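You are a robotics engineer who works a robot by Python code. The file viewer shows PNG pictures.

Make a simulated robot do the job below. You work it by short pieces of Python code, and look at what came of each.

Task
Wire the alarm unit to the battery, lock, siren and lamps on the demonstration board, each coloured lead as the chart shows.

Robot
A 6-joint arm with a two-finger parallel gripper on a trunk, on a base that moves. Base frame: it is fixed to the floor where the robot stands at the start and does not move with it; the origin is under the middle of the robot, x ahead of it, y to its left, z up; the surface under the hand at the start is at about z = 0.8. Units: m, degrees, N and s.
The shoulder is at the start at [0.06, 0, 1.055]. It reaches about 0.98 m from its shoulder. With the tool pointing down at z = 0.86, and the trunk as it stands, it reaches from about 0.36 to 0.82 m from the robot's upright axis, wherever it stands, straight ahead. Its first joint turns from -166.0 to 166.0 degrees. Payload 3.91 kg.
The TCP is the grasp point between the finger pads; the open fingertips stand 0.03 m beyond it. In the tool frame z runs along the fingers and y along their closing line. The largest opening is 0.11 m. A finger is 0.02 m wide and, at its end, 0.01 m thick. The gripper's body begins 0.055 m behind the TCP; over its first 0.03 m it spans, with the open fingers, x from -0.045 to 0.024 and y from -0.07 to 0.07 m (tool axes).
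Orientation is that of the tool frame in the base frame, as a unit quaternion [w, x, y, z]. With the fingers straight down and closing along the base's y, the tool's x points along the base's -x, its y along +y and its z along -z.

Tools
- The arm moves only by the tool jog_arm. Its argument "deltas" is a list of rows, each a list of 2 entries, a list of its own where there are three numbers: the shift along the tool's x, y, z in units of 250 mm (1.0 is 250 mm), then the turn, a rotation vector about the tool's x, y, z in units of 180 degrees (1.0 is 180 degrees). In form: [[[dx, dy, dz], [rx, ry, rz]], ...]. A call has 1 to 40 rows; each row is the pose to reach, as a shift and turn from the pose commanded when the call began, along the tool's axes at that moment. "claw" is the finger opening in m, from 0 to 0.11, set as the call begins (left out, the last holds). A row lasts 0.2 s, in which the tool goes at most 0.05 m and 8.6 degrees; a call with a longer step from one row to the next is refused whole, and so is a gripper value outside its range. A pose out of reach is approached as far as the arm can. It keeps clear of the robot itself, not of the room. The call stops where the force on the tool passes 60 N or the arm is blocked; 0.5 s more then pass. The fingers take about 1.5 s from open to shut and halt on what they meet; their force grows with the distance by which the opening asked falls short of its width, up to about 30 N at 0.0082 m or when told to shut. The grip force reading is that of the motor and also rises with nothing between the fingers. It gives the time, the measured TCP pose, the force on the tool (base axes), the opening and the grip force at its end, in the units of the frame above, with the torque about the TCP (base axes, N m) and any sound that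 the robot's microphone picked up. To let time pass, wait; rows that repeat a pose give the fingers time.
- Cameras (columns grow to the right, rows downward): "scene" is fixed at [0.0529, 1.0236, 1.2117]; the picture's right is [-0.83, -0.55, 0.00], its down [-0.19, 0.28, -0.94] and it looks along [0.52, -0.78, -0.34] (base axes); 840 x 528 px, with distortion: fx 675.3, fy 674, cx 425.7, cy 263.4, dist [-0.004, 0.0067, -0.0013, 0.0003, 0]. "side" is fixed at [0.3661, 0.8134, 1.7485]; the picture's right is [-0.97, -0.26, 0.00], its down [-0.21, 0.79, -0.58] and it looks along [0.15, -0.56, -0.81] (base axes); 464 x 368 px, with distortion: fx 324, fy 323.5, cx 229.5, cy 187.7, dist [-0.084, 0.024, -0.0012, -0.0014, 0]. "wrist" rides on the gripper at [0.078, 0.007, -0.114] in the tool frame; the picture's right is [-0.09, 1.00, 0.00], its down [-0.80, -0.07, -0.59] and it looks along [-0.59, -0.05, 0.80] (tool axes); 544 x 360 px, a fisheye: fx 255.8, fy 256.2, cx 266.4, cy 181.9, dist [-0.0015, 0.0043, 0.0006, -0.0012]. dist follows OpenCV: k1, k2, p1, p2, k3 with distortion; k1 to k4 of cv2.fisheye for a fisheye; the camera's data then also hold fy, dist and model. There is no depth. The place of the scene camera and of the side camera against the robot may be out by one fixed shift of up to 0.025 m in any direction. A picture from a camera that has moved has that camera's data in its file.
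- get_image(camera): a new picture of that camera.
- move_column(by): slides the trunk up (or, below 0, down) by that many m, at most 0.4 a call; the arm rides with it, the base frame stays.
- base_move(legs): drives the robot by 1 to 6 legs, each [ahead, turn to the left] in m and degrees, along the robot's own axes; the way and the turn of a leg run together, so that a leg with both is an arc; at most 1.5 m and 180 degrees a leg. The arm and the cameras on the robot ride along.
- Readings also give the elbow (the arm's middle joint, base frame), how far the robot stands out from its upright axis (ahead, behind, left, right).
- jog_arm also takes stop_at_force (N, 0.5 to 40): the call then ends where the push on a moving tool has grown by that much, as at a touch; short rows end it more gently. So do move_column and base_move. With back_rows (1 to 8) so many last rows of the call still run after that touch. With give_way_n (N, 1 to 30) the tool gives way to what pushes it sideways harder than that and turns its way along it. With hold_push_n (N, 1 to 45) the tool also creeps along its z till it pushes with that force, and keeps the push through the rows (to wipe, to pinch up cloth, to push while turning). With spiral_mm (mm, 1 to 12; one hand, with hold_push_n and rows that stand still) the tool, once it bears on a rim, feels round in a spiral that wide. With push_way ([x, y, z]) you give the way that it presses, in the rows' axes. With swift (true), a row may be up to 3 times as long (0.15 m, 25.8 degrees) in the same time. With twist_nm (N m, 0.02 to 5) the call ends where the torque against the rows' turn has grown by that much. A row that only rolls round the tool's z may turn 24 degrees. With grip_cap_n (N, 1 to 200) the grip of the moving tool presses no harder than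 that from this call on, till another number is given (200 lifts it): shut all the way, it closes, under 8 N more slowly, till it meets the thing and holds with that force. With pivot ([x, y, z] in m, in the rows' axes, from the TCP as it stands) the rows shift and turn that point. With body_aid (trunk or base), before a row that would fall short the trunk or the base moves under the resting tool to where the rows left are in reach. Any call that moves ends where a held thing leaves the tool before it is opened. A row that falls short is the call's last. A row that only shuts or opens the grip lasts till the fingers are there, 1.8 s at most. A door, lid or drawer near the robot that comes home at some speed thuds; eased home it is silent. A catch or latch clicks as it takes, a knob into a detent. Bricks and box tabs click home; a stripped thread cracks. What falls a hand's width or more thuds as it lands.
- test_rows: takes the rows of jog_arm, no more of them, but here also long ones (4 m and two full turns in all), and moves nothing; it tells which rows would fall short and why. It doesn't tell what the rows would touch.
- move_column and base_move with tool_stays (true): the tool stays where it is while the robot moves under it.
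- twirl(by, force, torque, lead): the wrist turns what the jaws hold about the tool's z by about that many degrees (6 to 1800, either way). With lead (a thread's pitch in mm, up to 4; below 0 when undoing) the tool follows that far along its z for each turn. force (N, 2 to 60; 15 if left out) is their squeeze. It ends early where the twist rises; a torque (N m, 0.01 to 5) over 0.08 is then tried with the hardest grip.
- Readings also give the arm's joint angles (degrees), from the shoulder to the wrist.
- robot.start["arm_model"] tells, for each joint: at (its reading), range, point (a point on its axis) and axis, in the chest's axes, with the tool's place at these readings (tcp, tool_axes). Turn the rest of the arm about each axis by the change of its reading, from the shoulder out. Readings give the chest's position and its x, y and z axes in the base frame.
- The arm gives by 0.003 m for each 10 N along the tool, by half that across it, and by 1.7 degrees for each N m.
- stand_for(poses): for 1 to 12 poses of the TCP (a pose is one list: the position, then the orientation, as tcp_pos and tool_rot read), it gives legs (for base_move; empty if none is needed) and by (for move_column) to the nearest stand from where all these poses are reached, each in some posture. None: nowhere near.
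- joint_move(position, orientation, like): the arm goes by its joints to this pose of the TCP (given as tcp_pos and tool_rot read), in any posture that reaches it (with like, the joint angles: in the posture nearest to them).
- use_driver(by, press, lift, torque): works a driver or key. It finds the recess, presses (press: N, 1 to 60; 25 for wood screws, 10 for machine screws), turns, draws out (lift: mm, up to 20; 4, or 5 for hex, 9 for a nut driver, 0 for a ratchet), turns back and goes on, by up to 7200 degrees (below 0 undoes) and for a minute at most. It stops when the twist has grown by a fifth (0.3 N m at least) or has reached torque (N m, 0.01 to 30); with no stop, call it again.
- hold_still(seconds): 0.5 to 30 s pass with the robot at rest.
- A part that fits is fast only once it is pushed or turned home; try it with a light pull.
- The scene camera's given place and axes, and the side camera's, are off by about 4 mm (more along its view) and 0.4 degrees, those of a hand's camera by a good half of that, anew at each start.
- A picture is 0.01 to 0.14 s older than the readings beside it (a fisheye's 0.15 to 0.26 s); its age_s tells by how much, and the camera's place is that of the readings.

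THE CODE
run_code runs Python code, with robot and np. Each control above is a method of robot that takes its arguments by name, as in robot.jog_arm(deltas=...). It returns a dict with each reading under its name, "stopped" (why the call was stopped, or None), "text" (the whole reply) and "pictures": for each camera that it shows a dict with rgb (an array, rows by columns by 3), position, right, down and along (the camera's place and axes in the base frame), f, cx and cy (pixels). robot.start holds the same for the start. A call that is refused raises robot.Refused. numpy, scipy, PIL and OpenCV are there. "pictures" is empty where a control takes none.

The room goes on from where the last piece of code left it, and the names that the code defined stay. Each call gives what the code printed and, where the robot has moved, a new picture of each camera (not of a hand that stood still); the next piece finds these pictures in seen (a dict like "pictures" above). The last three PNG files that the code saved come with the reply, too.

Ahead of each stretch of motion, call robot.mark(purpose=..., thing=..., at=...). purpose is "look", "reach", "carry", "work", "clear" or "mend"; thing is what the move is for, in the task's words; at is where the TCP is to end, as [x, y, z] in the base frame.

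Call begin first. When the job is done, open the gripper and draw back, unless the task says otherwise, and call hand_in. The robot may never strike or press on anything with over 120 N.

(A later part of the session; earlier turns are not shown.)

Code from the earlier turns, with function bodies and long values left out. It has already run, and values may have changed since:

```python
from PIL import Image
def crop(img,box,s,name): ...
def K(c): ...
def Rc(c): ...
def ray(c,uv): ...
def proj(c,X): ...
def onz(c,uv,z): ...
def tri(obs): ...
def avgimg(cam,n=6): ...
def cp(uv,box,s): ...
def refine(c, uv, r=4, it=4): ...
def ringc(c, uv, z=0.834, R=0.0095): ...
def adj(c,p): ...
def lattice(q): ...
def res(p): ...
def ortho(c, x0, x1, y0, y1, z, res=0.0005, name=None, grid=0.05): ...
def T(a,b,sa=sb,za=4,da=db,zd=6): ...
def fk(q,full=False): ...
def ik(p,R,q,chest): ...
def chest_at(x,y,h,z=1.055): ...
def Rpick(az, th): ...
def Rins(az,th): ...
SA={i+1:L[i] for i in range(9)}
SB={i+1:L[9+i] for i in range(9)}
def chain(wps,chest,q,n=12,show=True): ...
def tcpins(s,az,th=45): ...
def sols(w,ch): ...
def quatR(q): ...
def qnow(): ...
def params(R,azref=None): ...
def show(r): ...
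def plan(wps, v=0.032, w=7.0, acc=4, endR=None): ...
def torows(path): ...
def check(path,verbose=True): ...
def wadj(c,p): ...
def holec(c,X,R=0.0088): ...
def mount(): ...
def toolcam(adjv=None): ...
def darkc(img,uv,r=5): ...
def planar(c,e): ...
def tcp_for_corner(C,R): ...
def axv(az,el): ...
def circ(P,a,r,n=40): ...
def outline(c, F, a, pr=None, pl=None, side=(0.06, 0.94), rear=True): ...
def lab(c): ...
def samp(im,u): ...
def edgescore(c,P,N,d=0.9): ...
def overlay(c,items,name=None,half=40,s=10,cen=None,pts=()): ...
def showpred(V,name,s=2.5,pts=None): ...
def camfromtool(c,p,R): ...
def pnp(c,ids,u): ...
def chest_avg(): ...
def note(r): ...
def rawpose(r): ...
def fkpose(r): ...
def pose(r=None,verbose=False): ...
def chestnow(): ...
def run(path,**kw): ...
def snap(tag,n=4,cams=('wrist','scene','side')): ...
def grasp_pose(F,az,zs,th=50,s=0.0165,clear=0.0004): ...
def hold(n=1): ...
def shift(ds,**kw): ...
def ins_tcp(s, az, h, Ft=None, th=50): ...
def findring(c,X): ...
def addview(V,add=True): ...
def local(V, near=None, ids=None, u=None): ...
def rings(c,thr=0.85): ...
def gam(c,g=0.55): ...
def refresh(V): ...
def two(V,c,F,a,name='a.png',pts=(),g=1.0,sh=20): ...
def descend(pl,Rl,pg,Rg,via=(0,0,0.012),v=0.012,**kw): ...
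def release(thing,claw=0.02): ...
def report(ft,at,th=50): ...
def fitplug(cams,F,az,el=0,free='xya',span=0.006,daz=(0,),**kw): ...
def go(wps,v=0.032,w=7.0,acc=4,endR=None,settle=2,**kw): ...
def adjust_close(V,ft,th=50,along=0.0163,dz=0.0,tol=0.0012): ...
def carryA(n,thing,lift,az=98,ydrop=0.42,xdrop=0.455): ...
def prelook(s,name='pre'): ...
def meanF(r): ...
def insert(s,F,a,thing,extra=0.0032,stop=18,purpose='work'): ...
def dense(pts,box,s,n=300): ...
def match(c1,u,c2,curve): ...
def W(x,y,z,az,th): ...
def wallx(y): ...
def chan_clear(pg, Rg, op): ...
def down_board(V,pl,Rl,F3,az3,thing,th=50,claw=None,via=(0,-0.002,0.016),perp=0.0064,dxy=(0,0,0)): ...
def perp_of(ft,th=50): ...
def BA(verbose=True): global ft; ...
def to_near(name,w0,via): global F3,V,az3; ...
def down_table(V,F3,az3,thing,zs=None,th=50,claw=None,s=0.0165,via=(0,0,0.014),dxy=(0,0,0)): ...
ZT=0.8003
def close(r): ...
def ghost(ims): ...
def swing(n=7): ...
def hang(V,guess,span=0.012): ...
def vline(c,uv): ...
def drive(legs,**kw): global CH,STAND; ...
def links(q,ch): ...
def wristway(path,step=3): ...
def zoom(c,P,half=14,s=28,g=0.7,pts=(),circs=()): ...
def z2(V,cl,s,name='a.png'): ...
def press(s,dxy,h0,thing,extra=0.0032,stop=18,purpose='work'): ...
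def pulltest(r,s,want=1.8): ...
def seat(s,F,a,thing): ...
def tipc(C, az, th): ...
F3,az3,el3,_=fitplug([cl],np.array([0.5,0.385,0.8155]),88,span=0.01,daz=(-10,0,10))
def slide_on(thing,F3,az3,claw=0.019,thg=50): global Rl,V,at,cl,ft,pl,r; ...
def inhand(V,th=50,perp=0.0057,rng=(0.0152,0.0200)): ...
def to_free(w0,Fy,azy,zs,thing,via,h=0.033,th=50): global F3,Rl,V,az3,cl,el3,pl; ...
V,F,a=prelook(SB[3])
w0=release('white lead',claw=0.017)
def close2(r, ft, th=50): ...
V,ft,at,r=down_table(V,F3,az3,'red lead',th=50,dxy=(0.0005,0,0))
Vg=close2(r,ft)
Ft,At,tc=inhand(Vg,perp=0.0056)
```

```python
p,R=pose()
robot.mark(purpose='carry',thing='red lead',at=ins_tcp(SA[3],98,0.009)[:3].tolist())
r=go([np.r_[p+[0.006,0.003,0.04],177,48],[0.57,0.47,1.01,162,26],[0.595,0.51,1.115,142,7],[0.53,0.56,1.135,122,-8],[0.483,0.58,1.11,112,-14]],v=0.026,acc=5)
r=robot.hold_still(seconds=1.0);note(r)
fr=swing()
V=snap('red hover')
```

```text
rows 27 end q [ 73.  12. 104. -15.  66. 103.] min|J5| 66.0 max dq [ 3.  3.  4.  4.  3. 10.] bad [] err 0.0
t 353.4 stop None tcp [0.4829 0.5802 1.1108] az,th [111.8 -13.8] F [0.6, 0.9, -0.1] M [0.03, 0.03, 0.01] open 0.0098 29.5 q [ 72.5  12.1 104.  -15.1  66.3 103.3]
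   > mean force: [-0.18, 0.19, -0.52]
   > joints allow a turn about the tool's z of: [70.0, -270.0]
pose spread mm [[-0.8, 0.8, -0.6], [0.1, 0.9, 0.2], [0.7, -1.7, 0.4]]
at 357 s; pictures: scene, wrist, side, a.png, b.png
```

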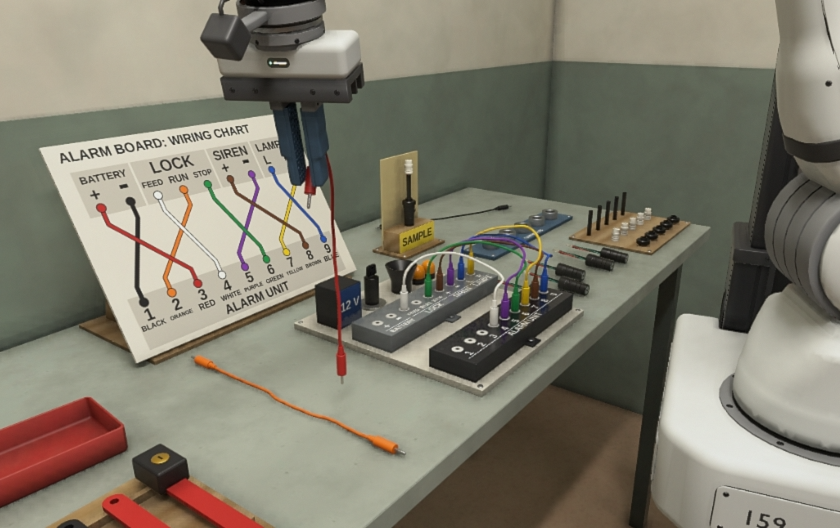

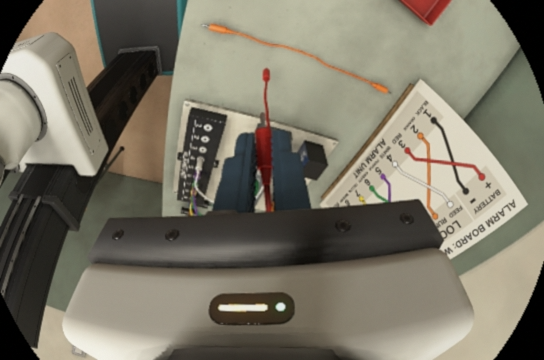

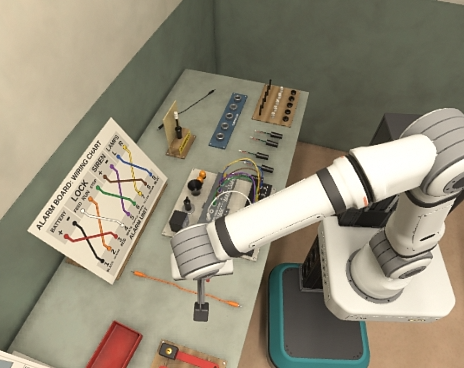

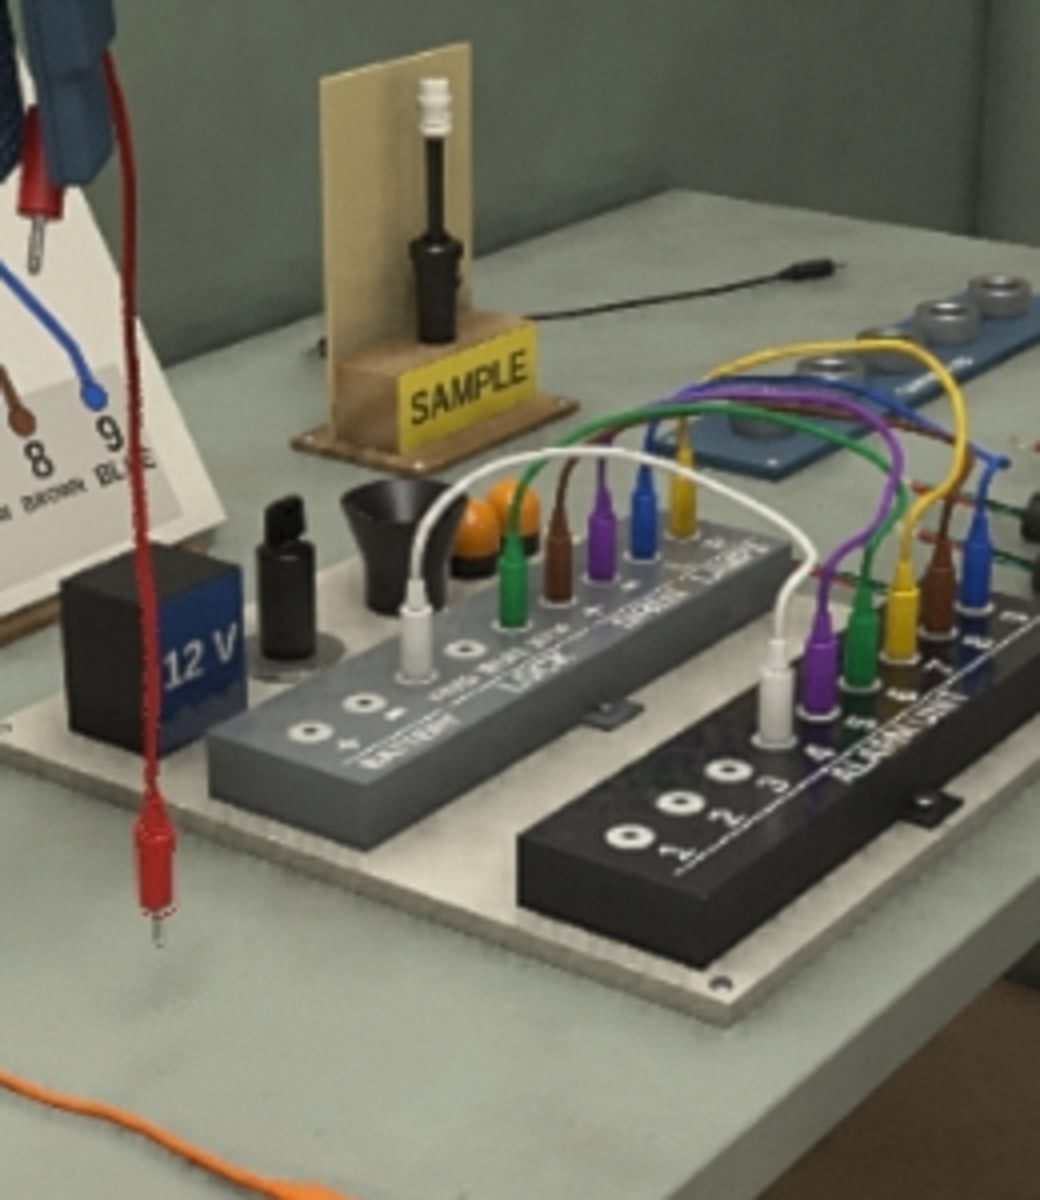

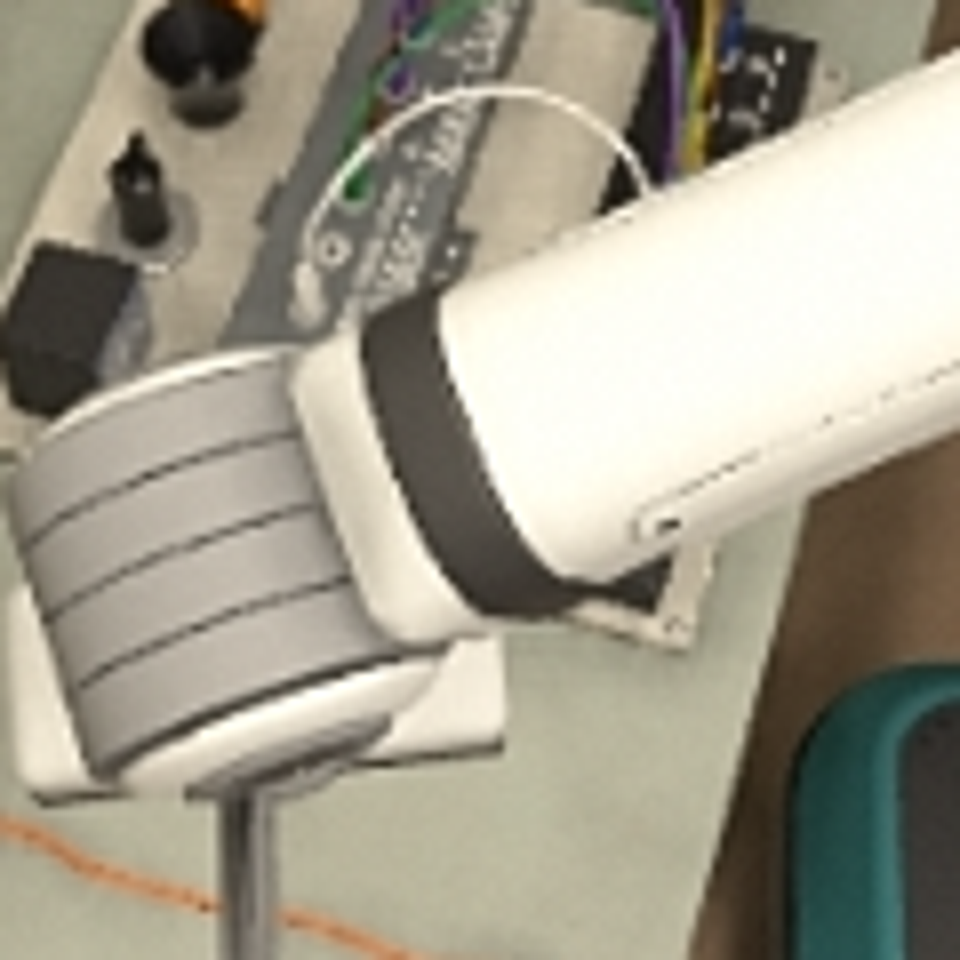

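```python
X,e=tri([(V['S'],(341.8,374)),(V['cw'],(266.5,71))]);print(X,e,X-V['pose'][0])
assert abs(X[0]-0.51)<0.015 and abs(X[1]-0.52)<0.012
pre=ins_tcp(SA[3],98,0.009);print(pre)
robot.mark(purpose='carry',thing='red lead',at=pre[:3].tolist())
r=go([[0.480,0.581,1.074,112,-14],[0.475,0.533,1.02,108,-22],[0.465,0.444,0.968,104,-32],[0.463,0.367,0.92,100,-38],[0.450,0.342,0.899,98,-40],pre],v=0.024,acc=5)
V,F,a=prelook(SA[3])
```

```text
[0.5105 0.5156 0.8442] [array([-0.4,  0.1]), array([-0.2,  0.2])] [ 0.0274 -0.0644 -0.2665]
[  0.4362   0.3403   0.893   98.     -40.    ]
rows 22 end q [ 90.  28. 134. -68.  44. 154.] min|J5| 44.0 max dq [2. 2. 2. 4. 3. 4.] bad [] err 0.0
t 361.2 stop None tcp [0.4372 0.3402 0.8931] az,th [ 98.2 -40.2] F [-0.1, 0.5, -0.7] M [0.01, 0.0, -0.02] open 0.0098 29.5 q [ 90.3  28.2 133.9 -68.   44.1 154.1]
   > mean force: [-0.16, -0.2, 0.03]
   > joints allow a turn about the tool's z of: [10.0, -320.0]
pose spread mm [[0.7, 0.5, -0.8], [0.1, 1.0, 0.2], [-0.8, -1.6, 0.6]]
local corr mm [-0.32 -0.76 -0.01] deg [-0.02  0.02 -0.01] n 6 res 0.11
socket-tip mm [-0.9  1.1 -9.1] [ 0.0032 -0.0028 -1.    ]
at 361 s; pictures: scene, wrist, side, a.png, b.png
```

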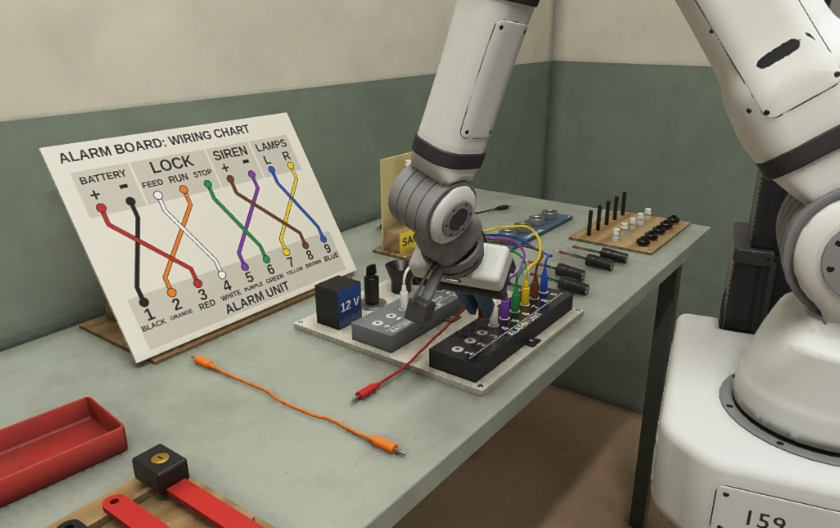

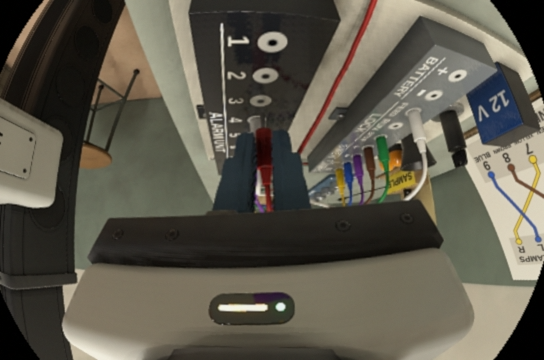

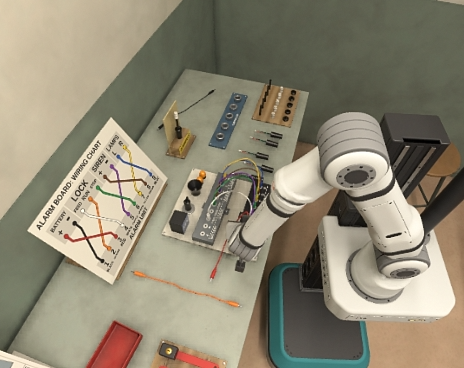

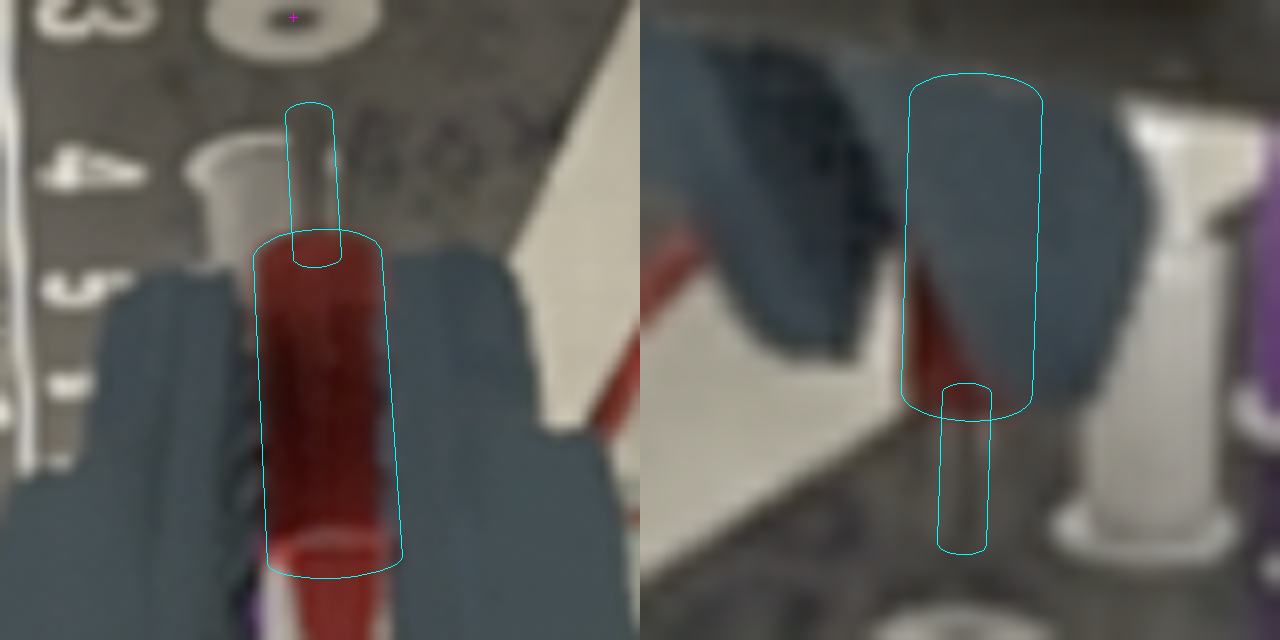

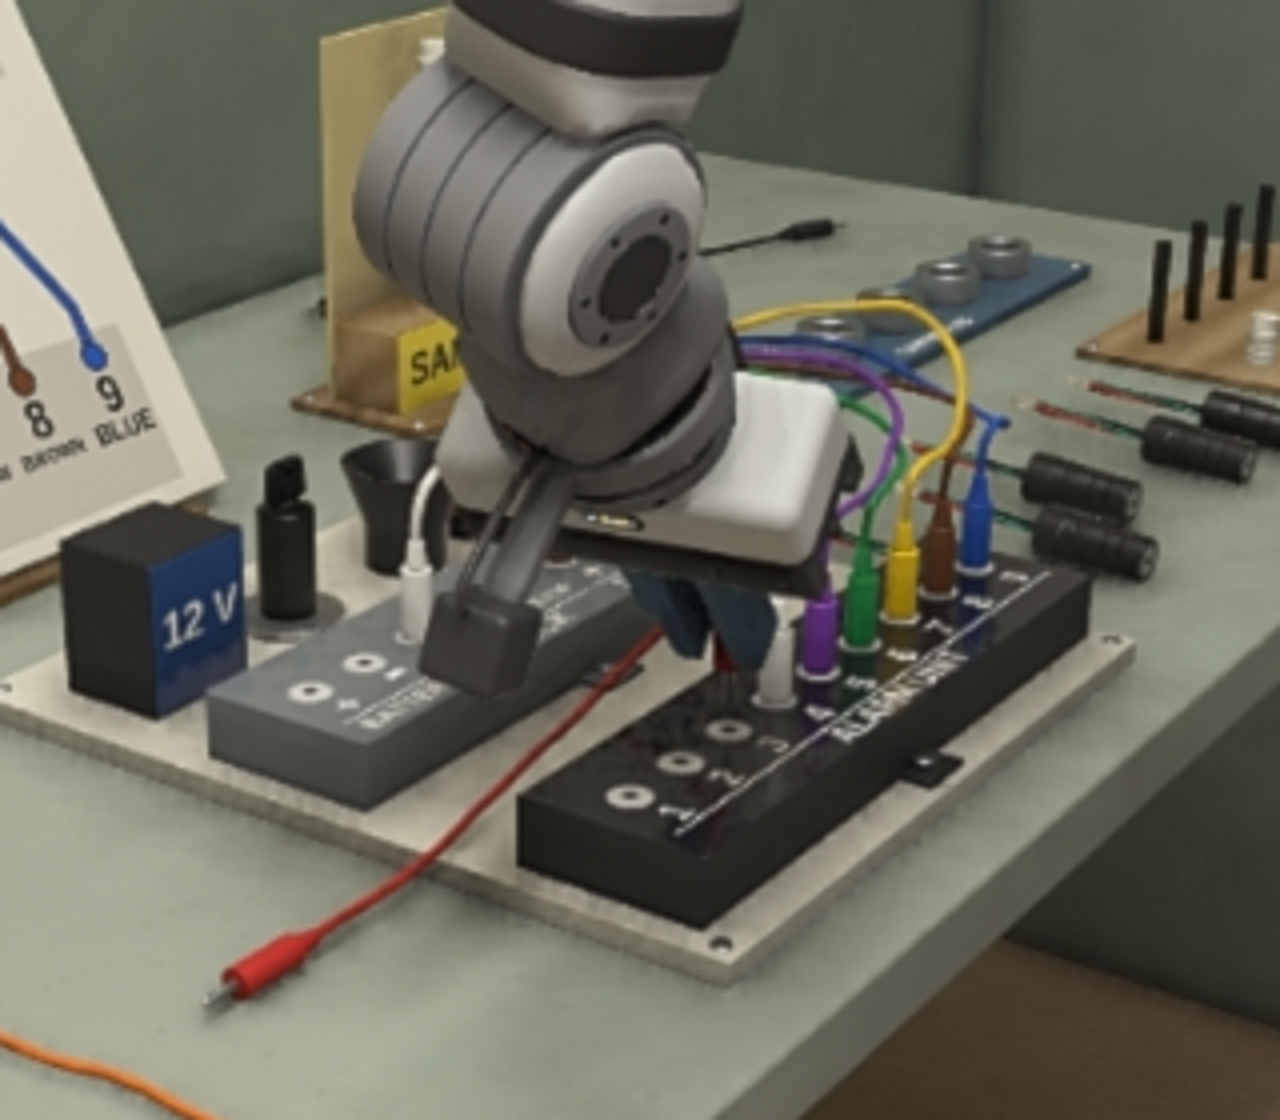

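```python
seat(SA[3],F+[-0.0003,0.0005,0],a,'red lead')
V=snap('A3 in')
g0=onz(V['S'],(300+230/4,150+985/4),0.8053);print(g0)
Fy,azy,ely,sc=fitplug([V['S'],V['D']],g0,85,0,free='xya',daz=(-8,0,8),span=0.006);print(Fy,azy,ely,sc)
Image.fromarray(np.hstack([overlay(V['S'],[(Fy,axv(azy,ely))],s=12,half=30),overlay(V['D'],[(Fy,axv(azy,ely))],s=24,half=15)])).save('b.png')
```

```text
t 363.6 stop None tcp [0.4366 0.3407 0.8712] az,th [ 98.2 -40.5] F [-2.4, 1.4, 6.9] M [-0.08, 0.03, -0.04] open 0.0098 29.4 q [ 90.1  31.7 133.8 -71.2  43.2 158.8]
   > mean force: [-1.46, 0.92, 8.05]
   > joints allow a turn about the tool's z of: [10.0, -330.0]
   > heard: snap
pose spread mm [[-0.8, -0.1, -0.4], [-0.1, 1.1, 0.1], [0.9, -1.0, 0.3]]
local corr mm [-0.36 -0.67  0.14] deg [0.   0.04 0.  ] n 5 res 0.17
face-socket mm [ 0.2 -0.6  1. ]
t 364.7 stop None tcp [0.436  0.3401 0.8714] az,th [ 98.2 -40. ] F [-1.9, 2.1, 1.4] M [0.05, 0.06, -0.06] open 0.0098 30.0 q [ 90.4  31.5 133.8 -70.9  42.9 158.3]
   > mean force: [-1.71, 2.1, 0.84]
   > joints allow a turn about the tool's z of: [10.0, -330.0]
pose spread mm [[-0.1, 0.2, -0.4], [0.4, 0.6, 0.2], [-0.3, -0.8, 0.2]]
local corr mm [ 0.3  -0.37  0.03] deg [-0.02 -0.   -0.  ] n 5 res 0.19
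face-socket mm [ 0.2 -0.6  1. ]
pose spread mm [[-0.1, 0.2, -0.4], [0.4, 0.6, 0.2], [-0.3, -0.8, 0.2]]
[0.5071 0.4934 0.8053]
[0.5062 0.4922 0.8053] 87.16928685490484 0.0 76.57385
at 365 s; pictures: scene, wrist, side, a.png, b.png
```

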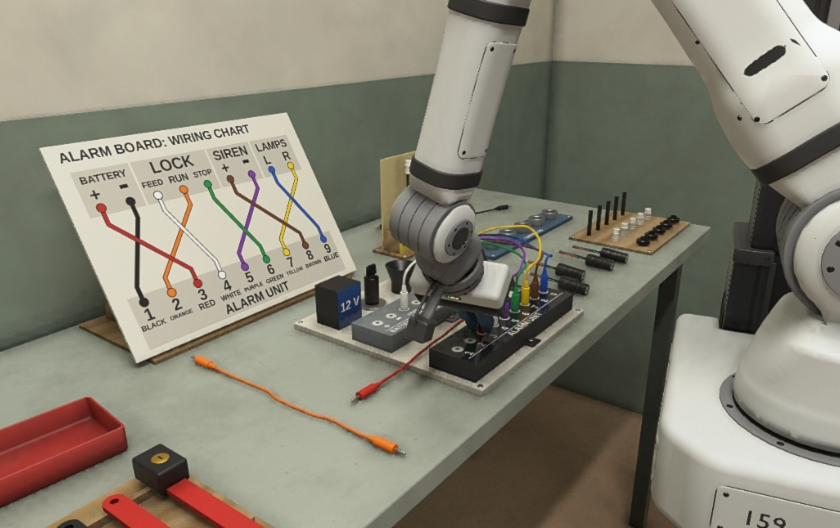

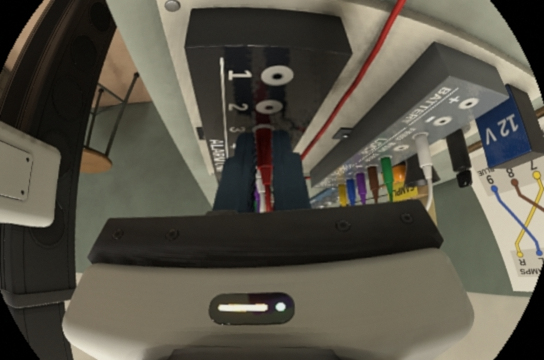

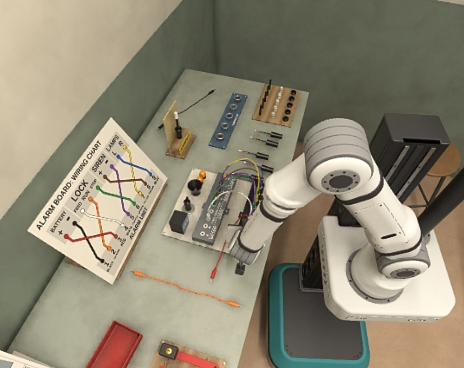

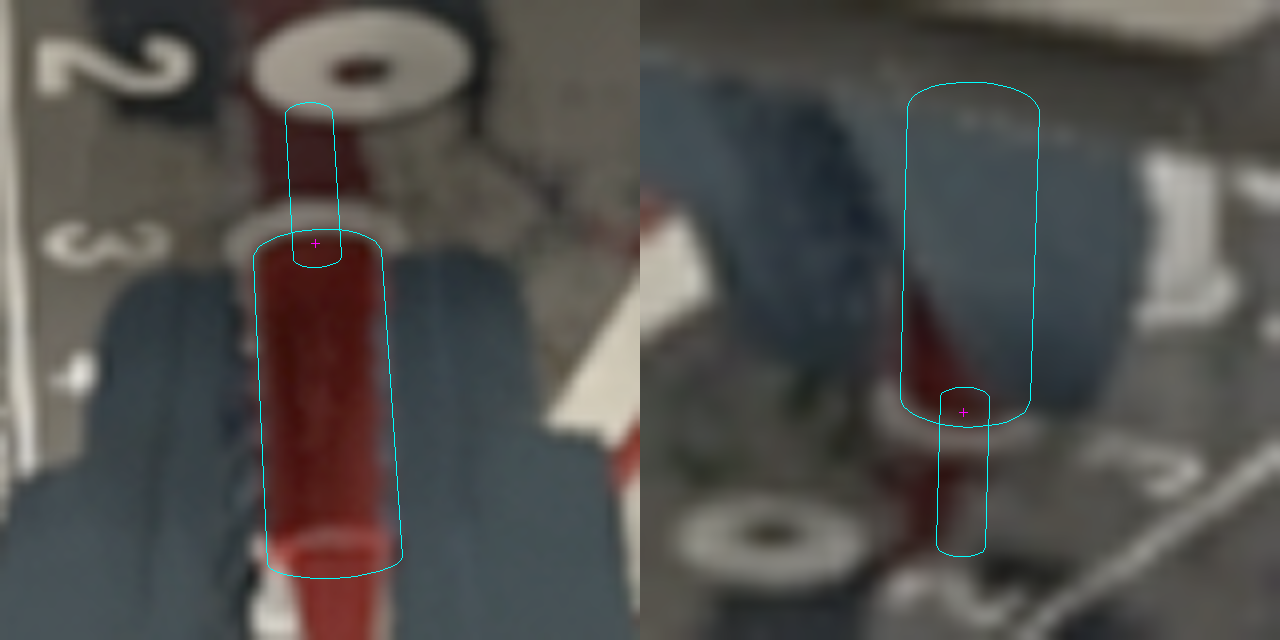

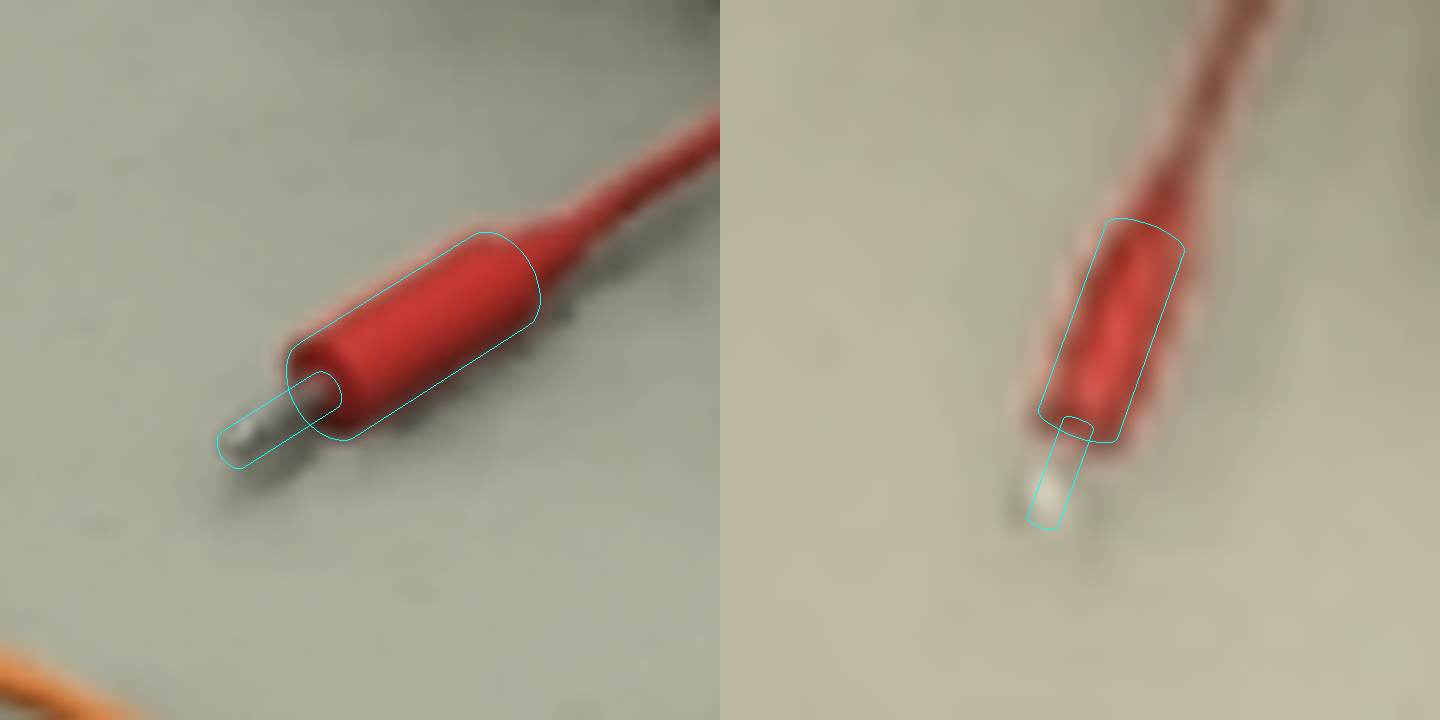

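```python
p,R=pose()
robot.mark(purpose='work',thing='red lead',at=(p+[0,0,-0.0015]).tolist())
r=shift([[0,0,-0.002],[0,0,-0.004],[0,0,-0.0058],[0,0,-0.0058],[0,0,-0.0058]],stop_at_force=20)
V=snap('home',cams=('wrist','scene'));pl,Rl,cl=local(V);F=pl+Rl@Ft
print('face-socket mm',np.round((F-SA[3])*1000,1));two(V,cl,F,Rl@At,pts=[SA[3]],g=0.65)
```

```text
t 365.9 stop None tcp [0.4357 0.3411 0.8701] az,th [ 98.3 -40.7] F [0.6, 2.3, 16.7] M [-0.19, -0.07, -0.03] open 0.0098 29.6 q [ 90.   32.  133.9 -71.8  43.3 159.6]
   > mean force: [-0.06, 2.6, 16.22]
   > joints allow a turn about the tool's z of: [10.0, -330.0]
pose spread mm [[-0.8, 0.4, 0.0], [0.4, 0.4, -0.4], [0.4, -0.7, 0.4]]
local corr mm [ 0.33 -0.99 -0.03] deg [-0.02  0.03  0.02] n 5 res 0.32
face-socket mm [ 0.1 -0.6 -0.2]
at 366 s; pictures: scene, wrist, side, a.png
```

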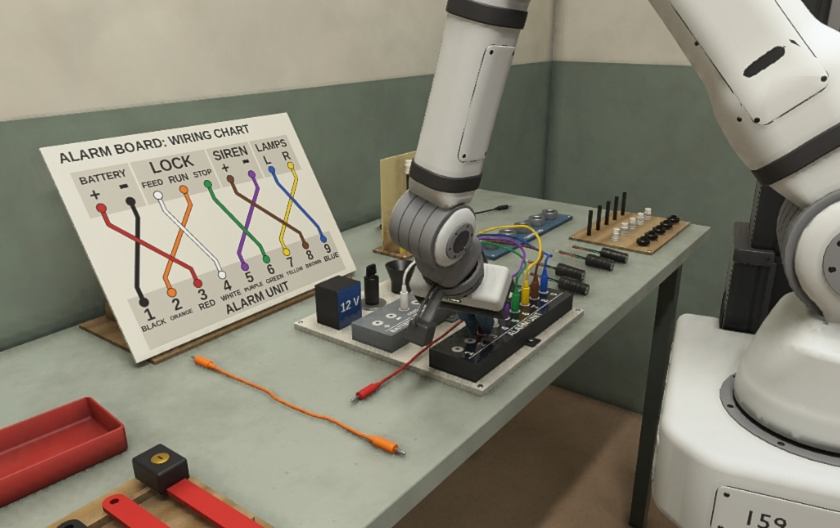

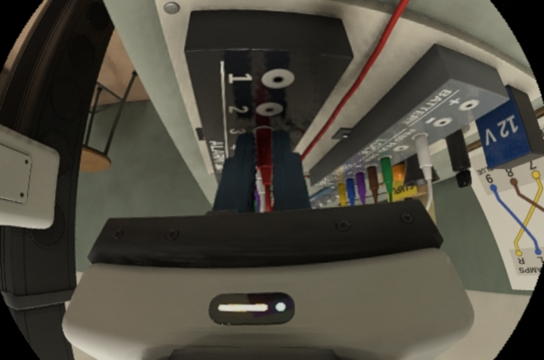

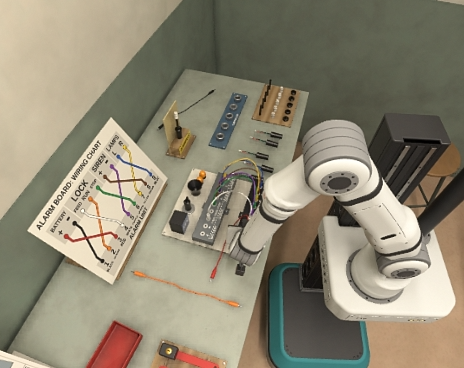

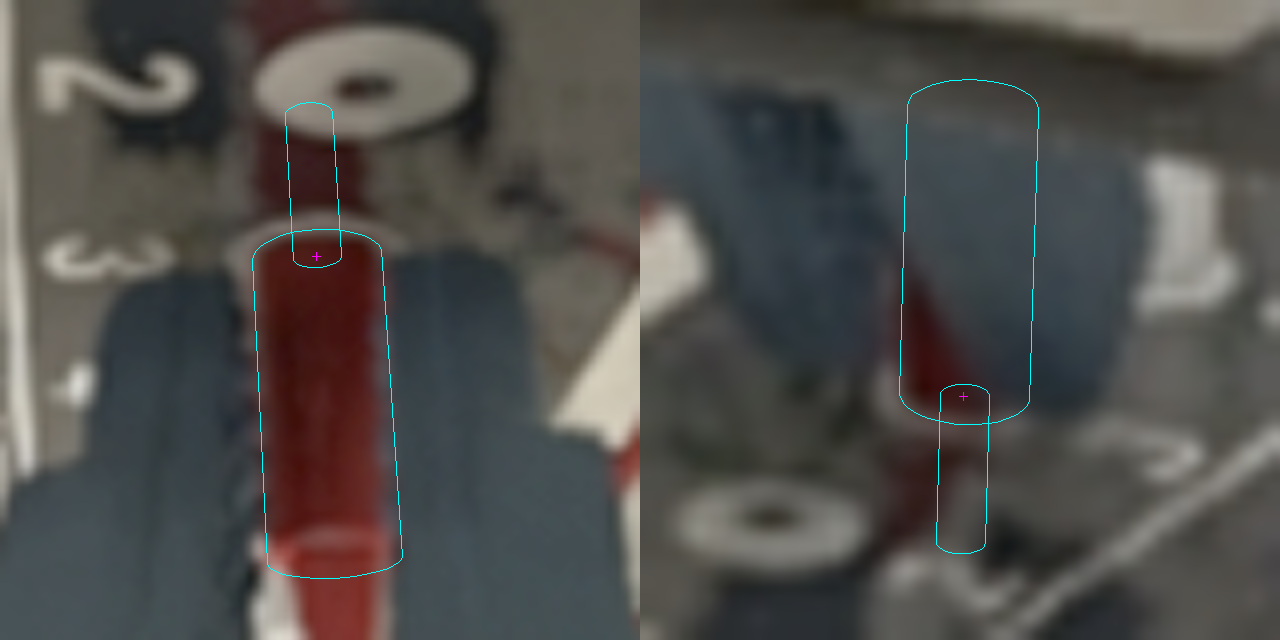

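```python
r=shift([[0,0,0.003],[0,0,0.005]]+[[0,0,0.006]]*4)
V=snap('pull',cams=('wrist',));pl,Rl,cl=local(V);F=pl+Rl@Ft
print('face-socket mm',np.round((F-SA[3])*1000,1))
assert 'pop' not in r['text'] and meanF(r)[2]<-1 and (F-SA[3])[2]<0.0003
w0=release('red lead',claw=0.02)
F5,az5,el5=to_free(w0,Fy+[-0.0005,0.002,0],87,ZT,'red lead',[[0.462,0.412,0.935,93,-10]],th=46)
```

```text
t 367.2 stop None tcp [0.4357 0.3405 0.8705] az,th [ 98.2 -40. ] F [0.0, 0.6, -3.1] M [0.08, 0.01, 0.0] open 0.0098 29.9 q [ 90.3  31.6 133.9 -71.2  42.8 158.7]
   > mean force: [-0.12, 0.45, -3.17]
   > joints allow a turn about the tool's z of: [10.0, -330.0]
pose spread mm [[-0.6, 0.5, -0.1], [0.4, 0.8, 0.3], [0.2, -1.2, -0.2]]
local corr mm [ 0.53 -0.73 -0.1 ] deg [-0.04  0.04  0.01] n 5 res 0.23
face-socket mm [ 0.1 -0.6 -0.1]
t 367.9 stop None tcp [0.4356 0.3403 0.8703] az,th [ 98.1 -40. ] F [-0.2, 0.7, 0.1] M [0.03, -0.02, 0.02] open 0.0196 0.1 q [ 90.4  31.7 133.9 -71.2  42.8 158.7]
   > joints allow a turn about the tool's z of: [10.0, -330.0]
rows 20 end q [113.  40. 119.  64.  52.  26.] min|J5| 35.0 max dq [ 2.  3.  2. 11.  4. 10.] bad [] err 0.0
t 372.0 stop None tcp [0.5053 0.4543 0.861 ] az,th [86.9 45.8] F [-0.4, -0.4, -1.0] M [0.03, -0.01, 0.0] open 0.0196 0.0 q [113.   40.3 118.8  63.8  52.2  26.4]
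   > mean force: [-0.12, 0.19, 0.05]
   > joints allow a turn about the tool's z of: [140.0, -190.0]
pose spread mm [[-1.2, 0.4, -0.7], [0.6, 1.1, 0.0], [0.6, -1.5, 0.7]]
flat fit [0.5048 0.4931 0.8053] 86.55410327365824
free fit [0.505  0.4929 0.8064] 86.26787120506248 -0.9109692504468263
at 372 s; pictures: scene, wrist, side, a.png, c.png, b.png
```

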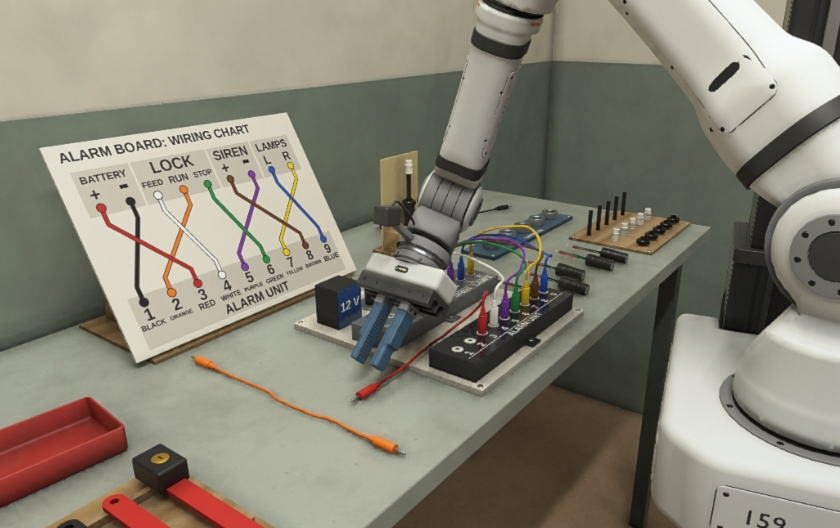

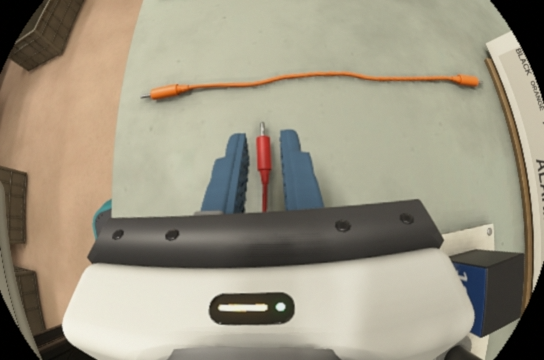

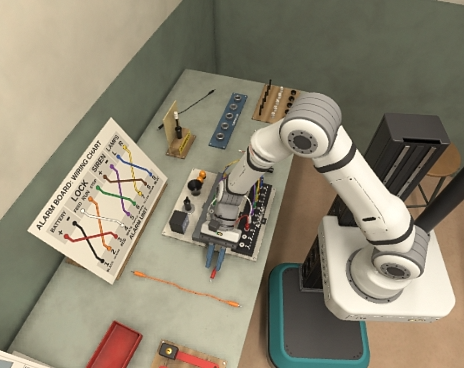

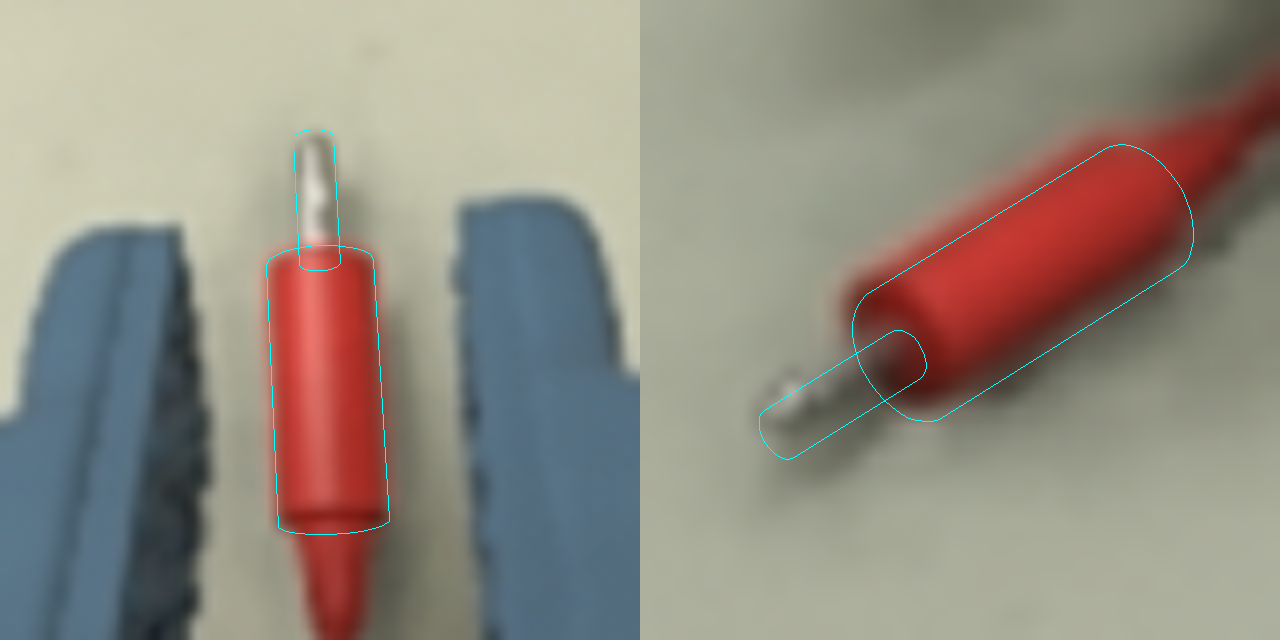

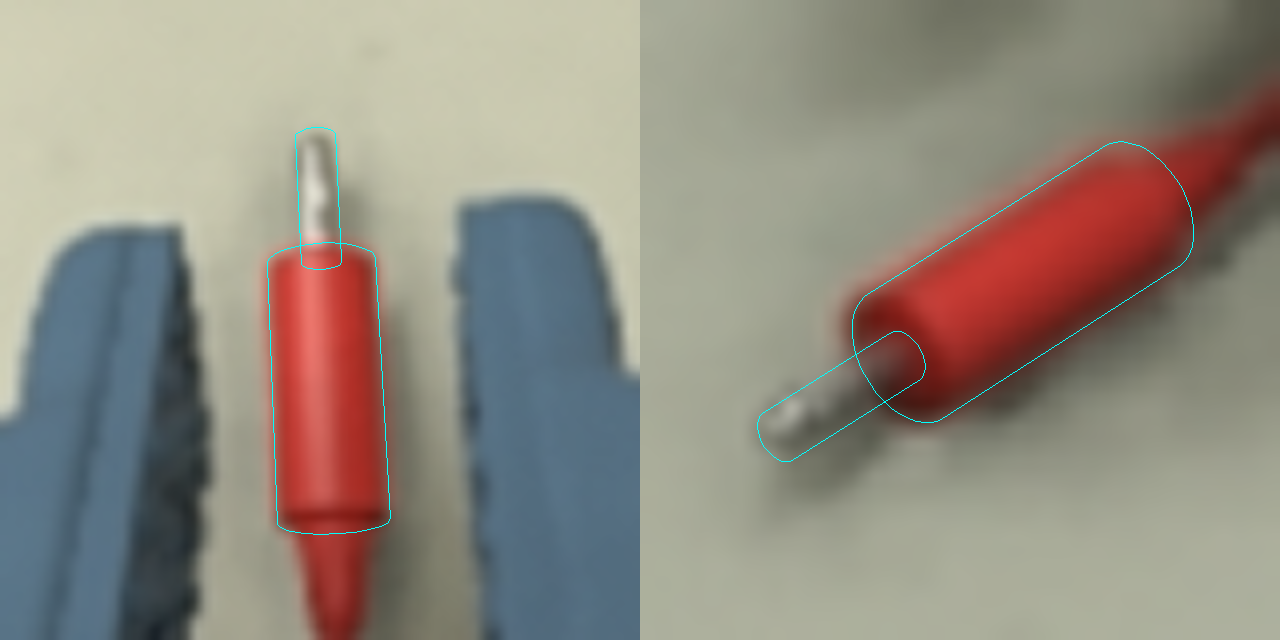

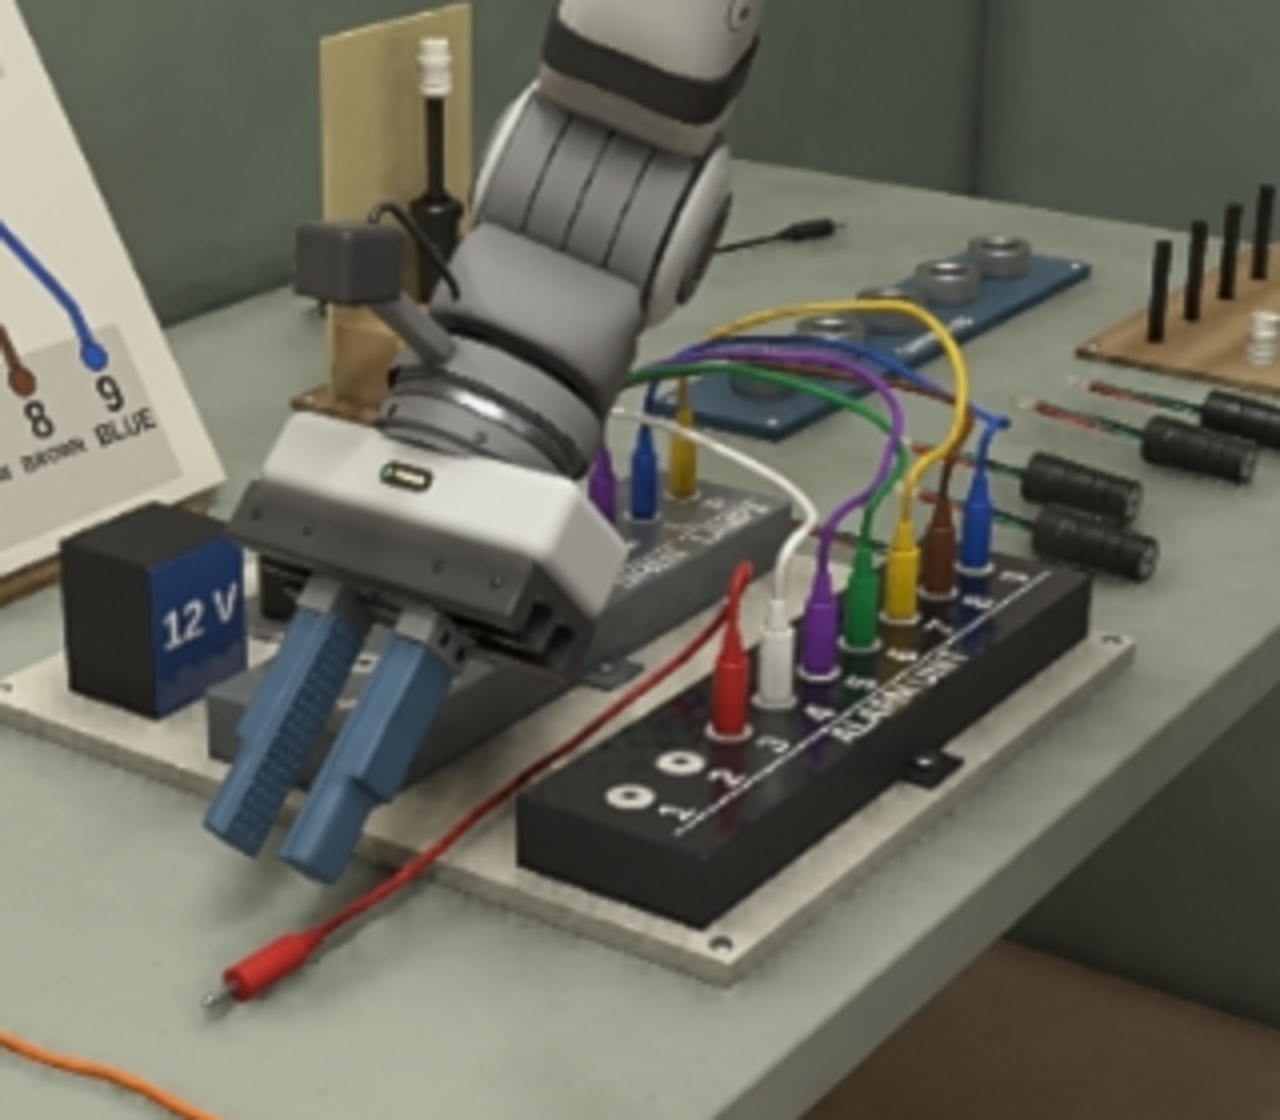

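```python
V,ft,at,r=down_table(V,F3,az3,'red lead',th=44,s=0.0175)
assert abs(ft[1])<0.002 and perp_of(ft,44)>0.0035
Vg=close2(r,ft,44);Ft,At,tc=inhand(Vg,th=44,perp=0.0056);overlay(tc,[(Ft,At)],'c.png')
p,R=pose()
pre=ins_tcp(SB[1],86,0.009,th=44);print(pre)
wps=[np.r_[p+[0,-0.008,0.04],87,42],[0.54,0.425,0.935,86,-2],pre+[-0.003,0.008,0.025,0,6],pre]
print(check(plan(wps)))
```

```text
t 373.5 stop None tcp [0.5026 0.4636 0.829 ] az,th [86.6 44.2] F [-0.5, 1.3, 1.9] M [0.03, -0.08, 0.02] open 0.0195 0.0 q [111.4  43.8 118.9  66.9  48.8  23.4]
   > mean force: [-0.01, 0.7, 2.34]
   > joints allow a turn about the tool's z of: [150.0, -190.0]
pose spread mm [[-0.7, 0.5, 0.1], [0.8, 1.1, 0.1], [-0.1, -1.6, -0.2]]
in tool [0.0055 0.0005 0.0385] [0.7163 0.0131 0.6976] along 17.1 perp 4.7
target [0.503  0.462  0.8288] got [0.5026 0.4636 0.829 ]
t 374.7 stop None tcp [0.5028 0.462  0.8281] az,th [86.6 44.2] F [-0.8, 0.3, -0.2] M [-0.01, 0.0, 0.01] open 0.0094 30.3 q [111.6  43.8 119.   66.8  48.8  23.3]
   > mean force: [-0.62, -0.47, 0.8]
   > joints allow a turn about the tool's z of: [150.0, -190.0]
pose spread mm [[-0.1, 0.1, 0.7], [-0.3, 1.2, 0.8], [0.4, -1.3, -1.5]]
in tool [ 0.0067 -0.0004  0.0383] [0.7193 0.     0.6947] along 17.8 perp 5.6
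[  0.5732   0.3942   0.8905  86.     -46.    ]
rows 18 end q [ 86.  44. 101. -49.  64. 143.] min|J5| 40.0 max dq [ 2.  4.  2. 10.  4. 11.] bad [] err 0.0
True
at 375 s; pictures: scene, wrist, side, c.png
```

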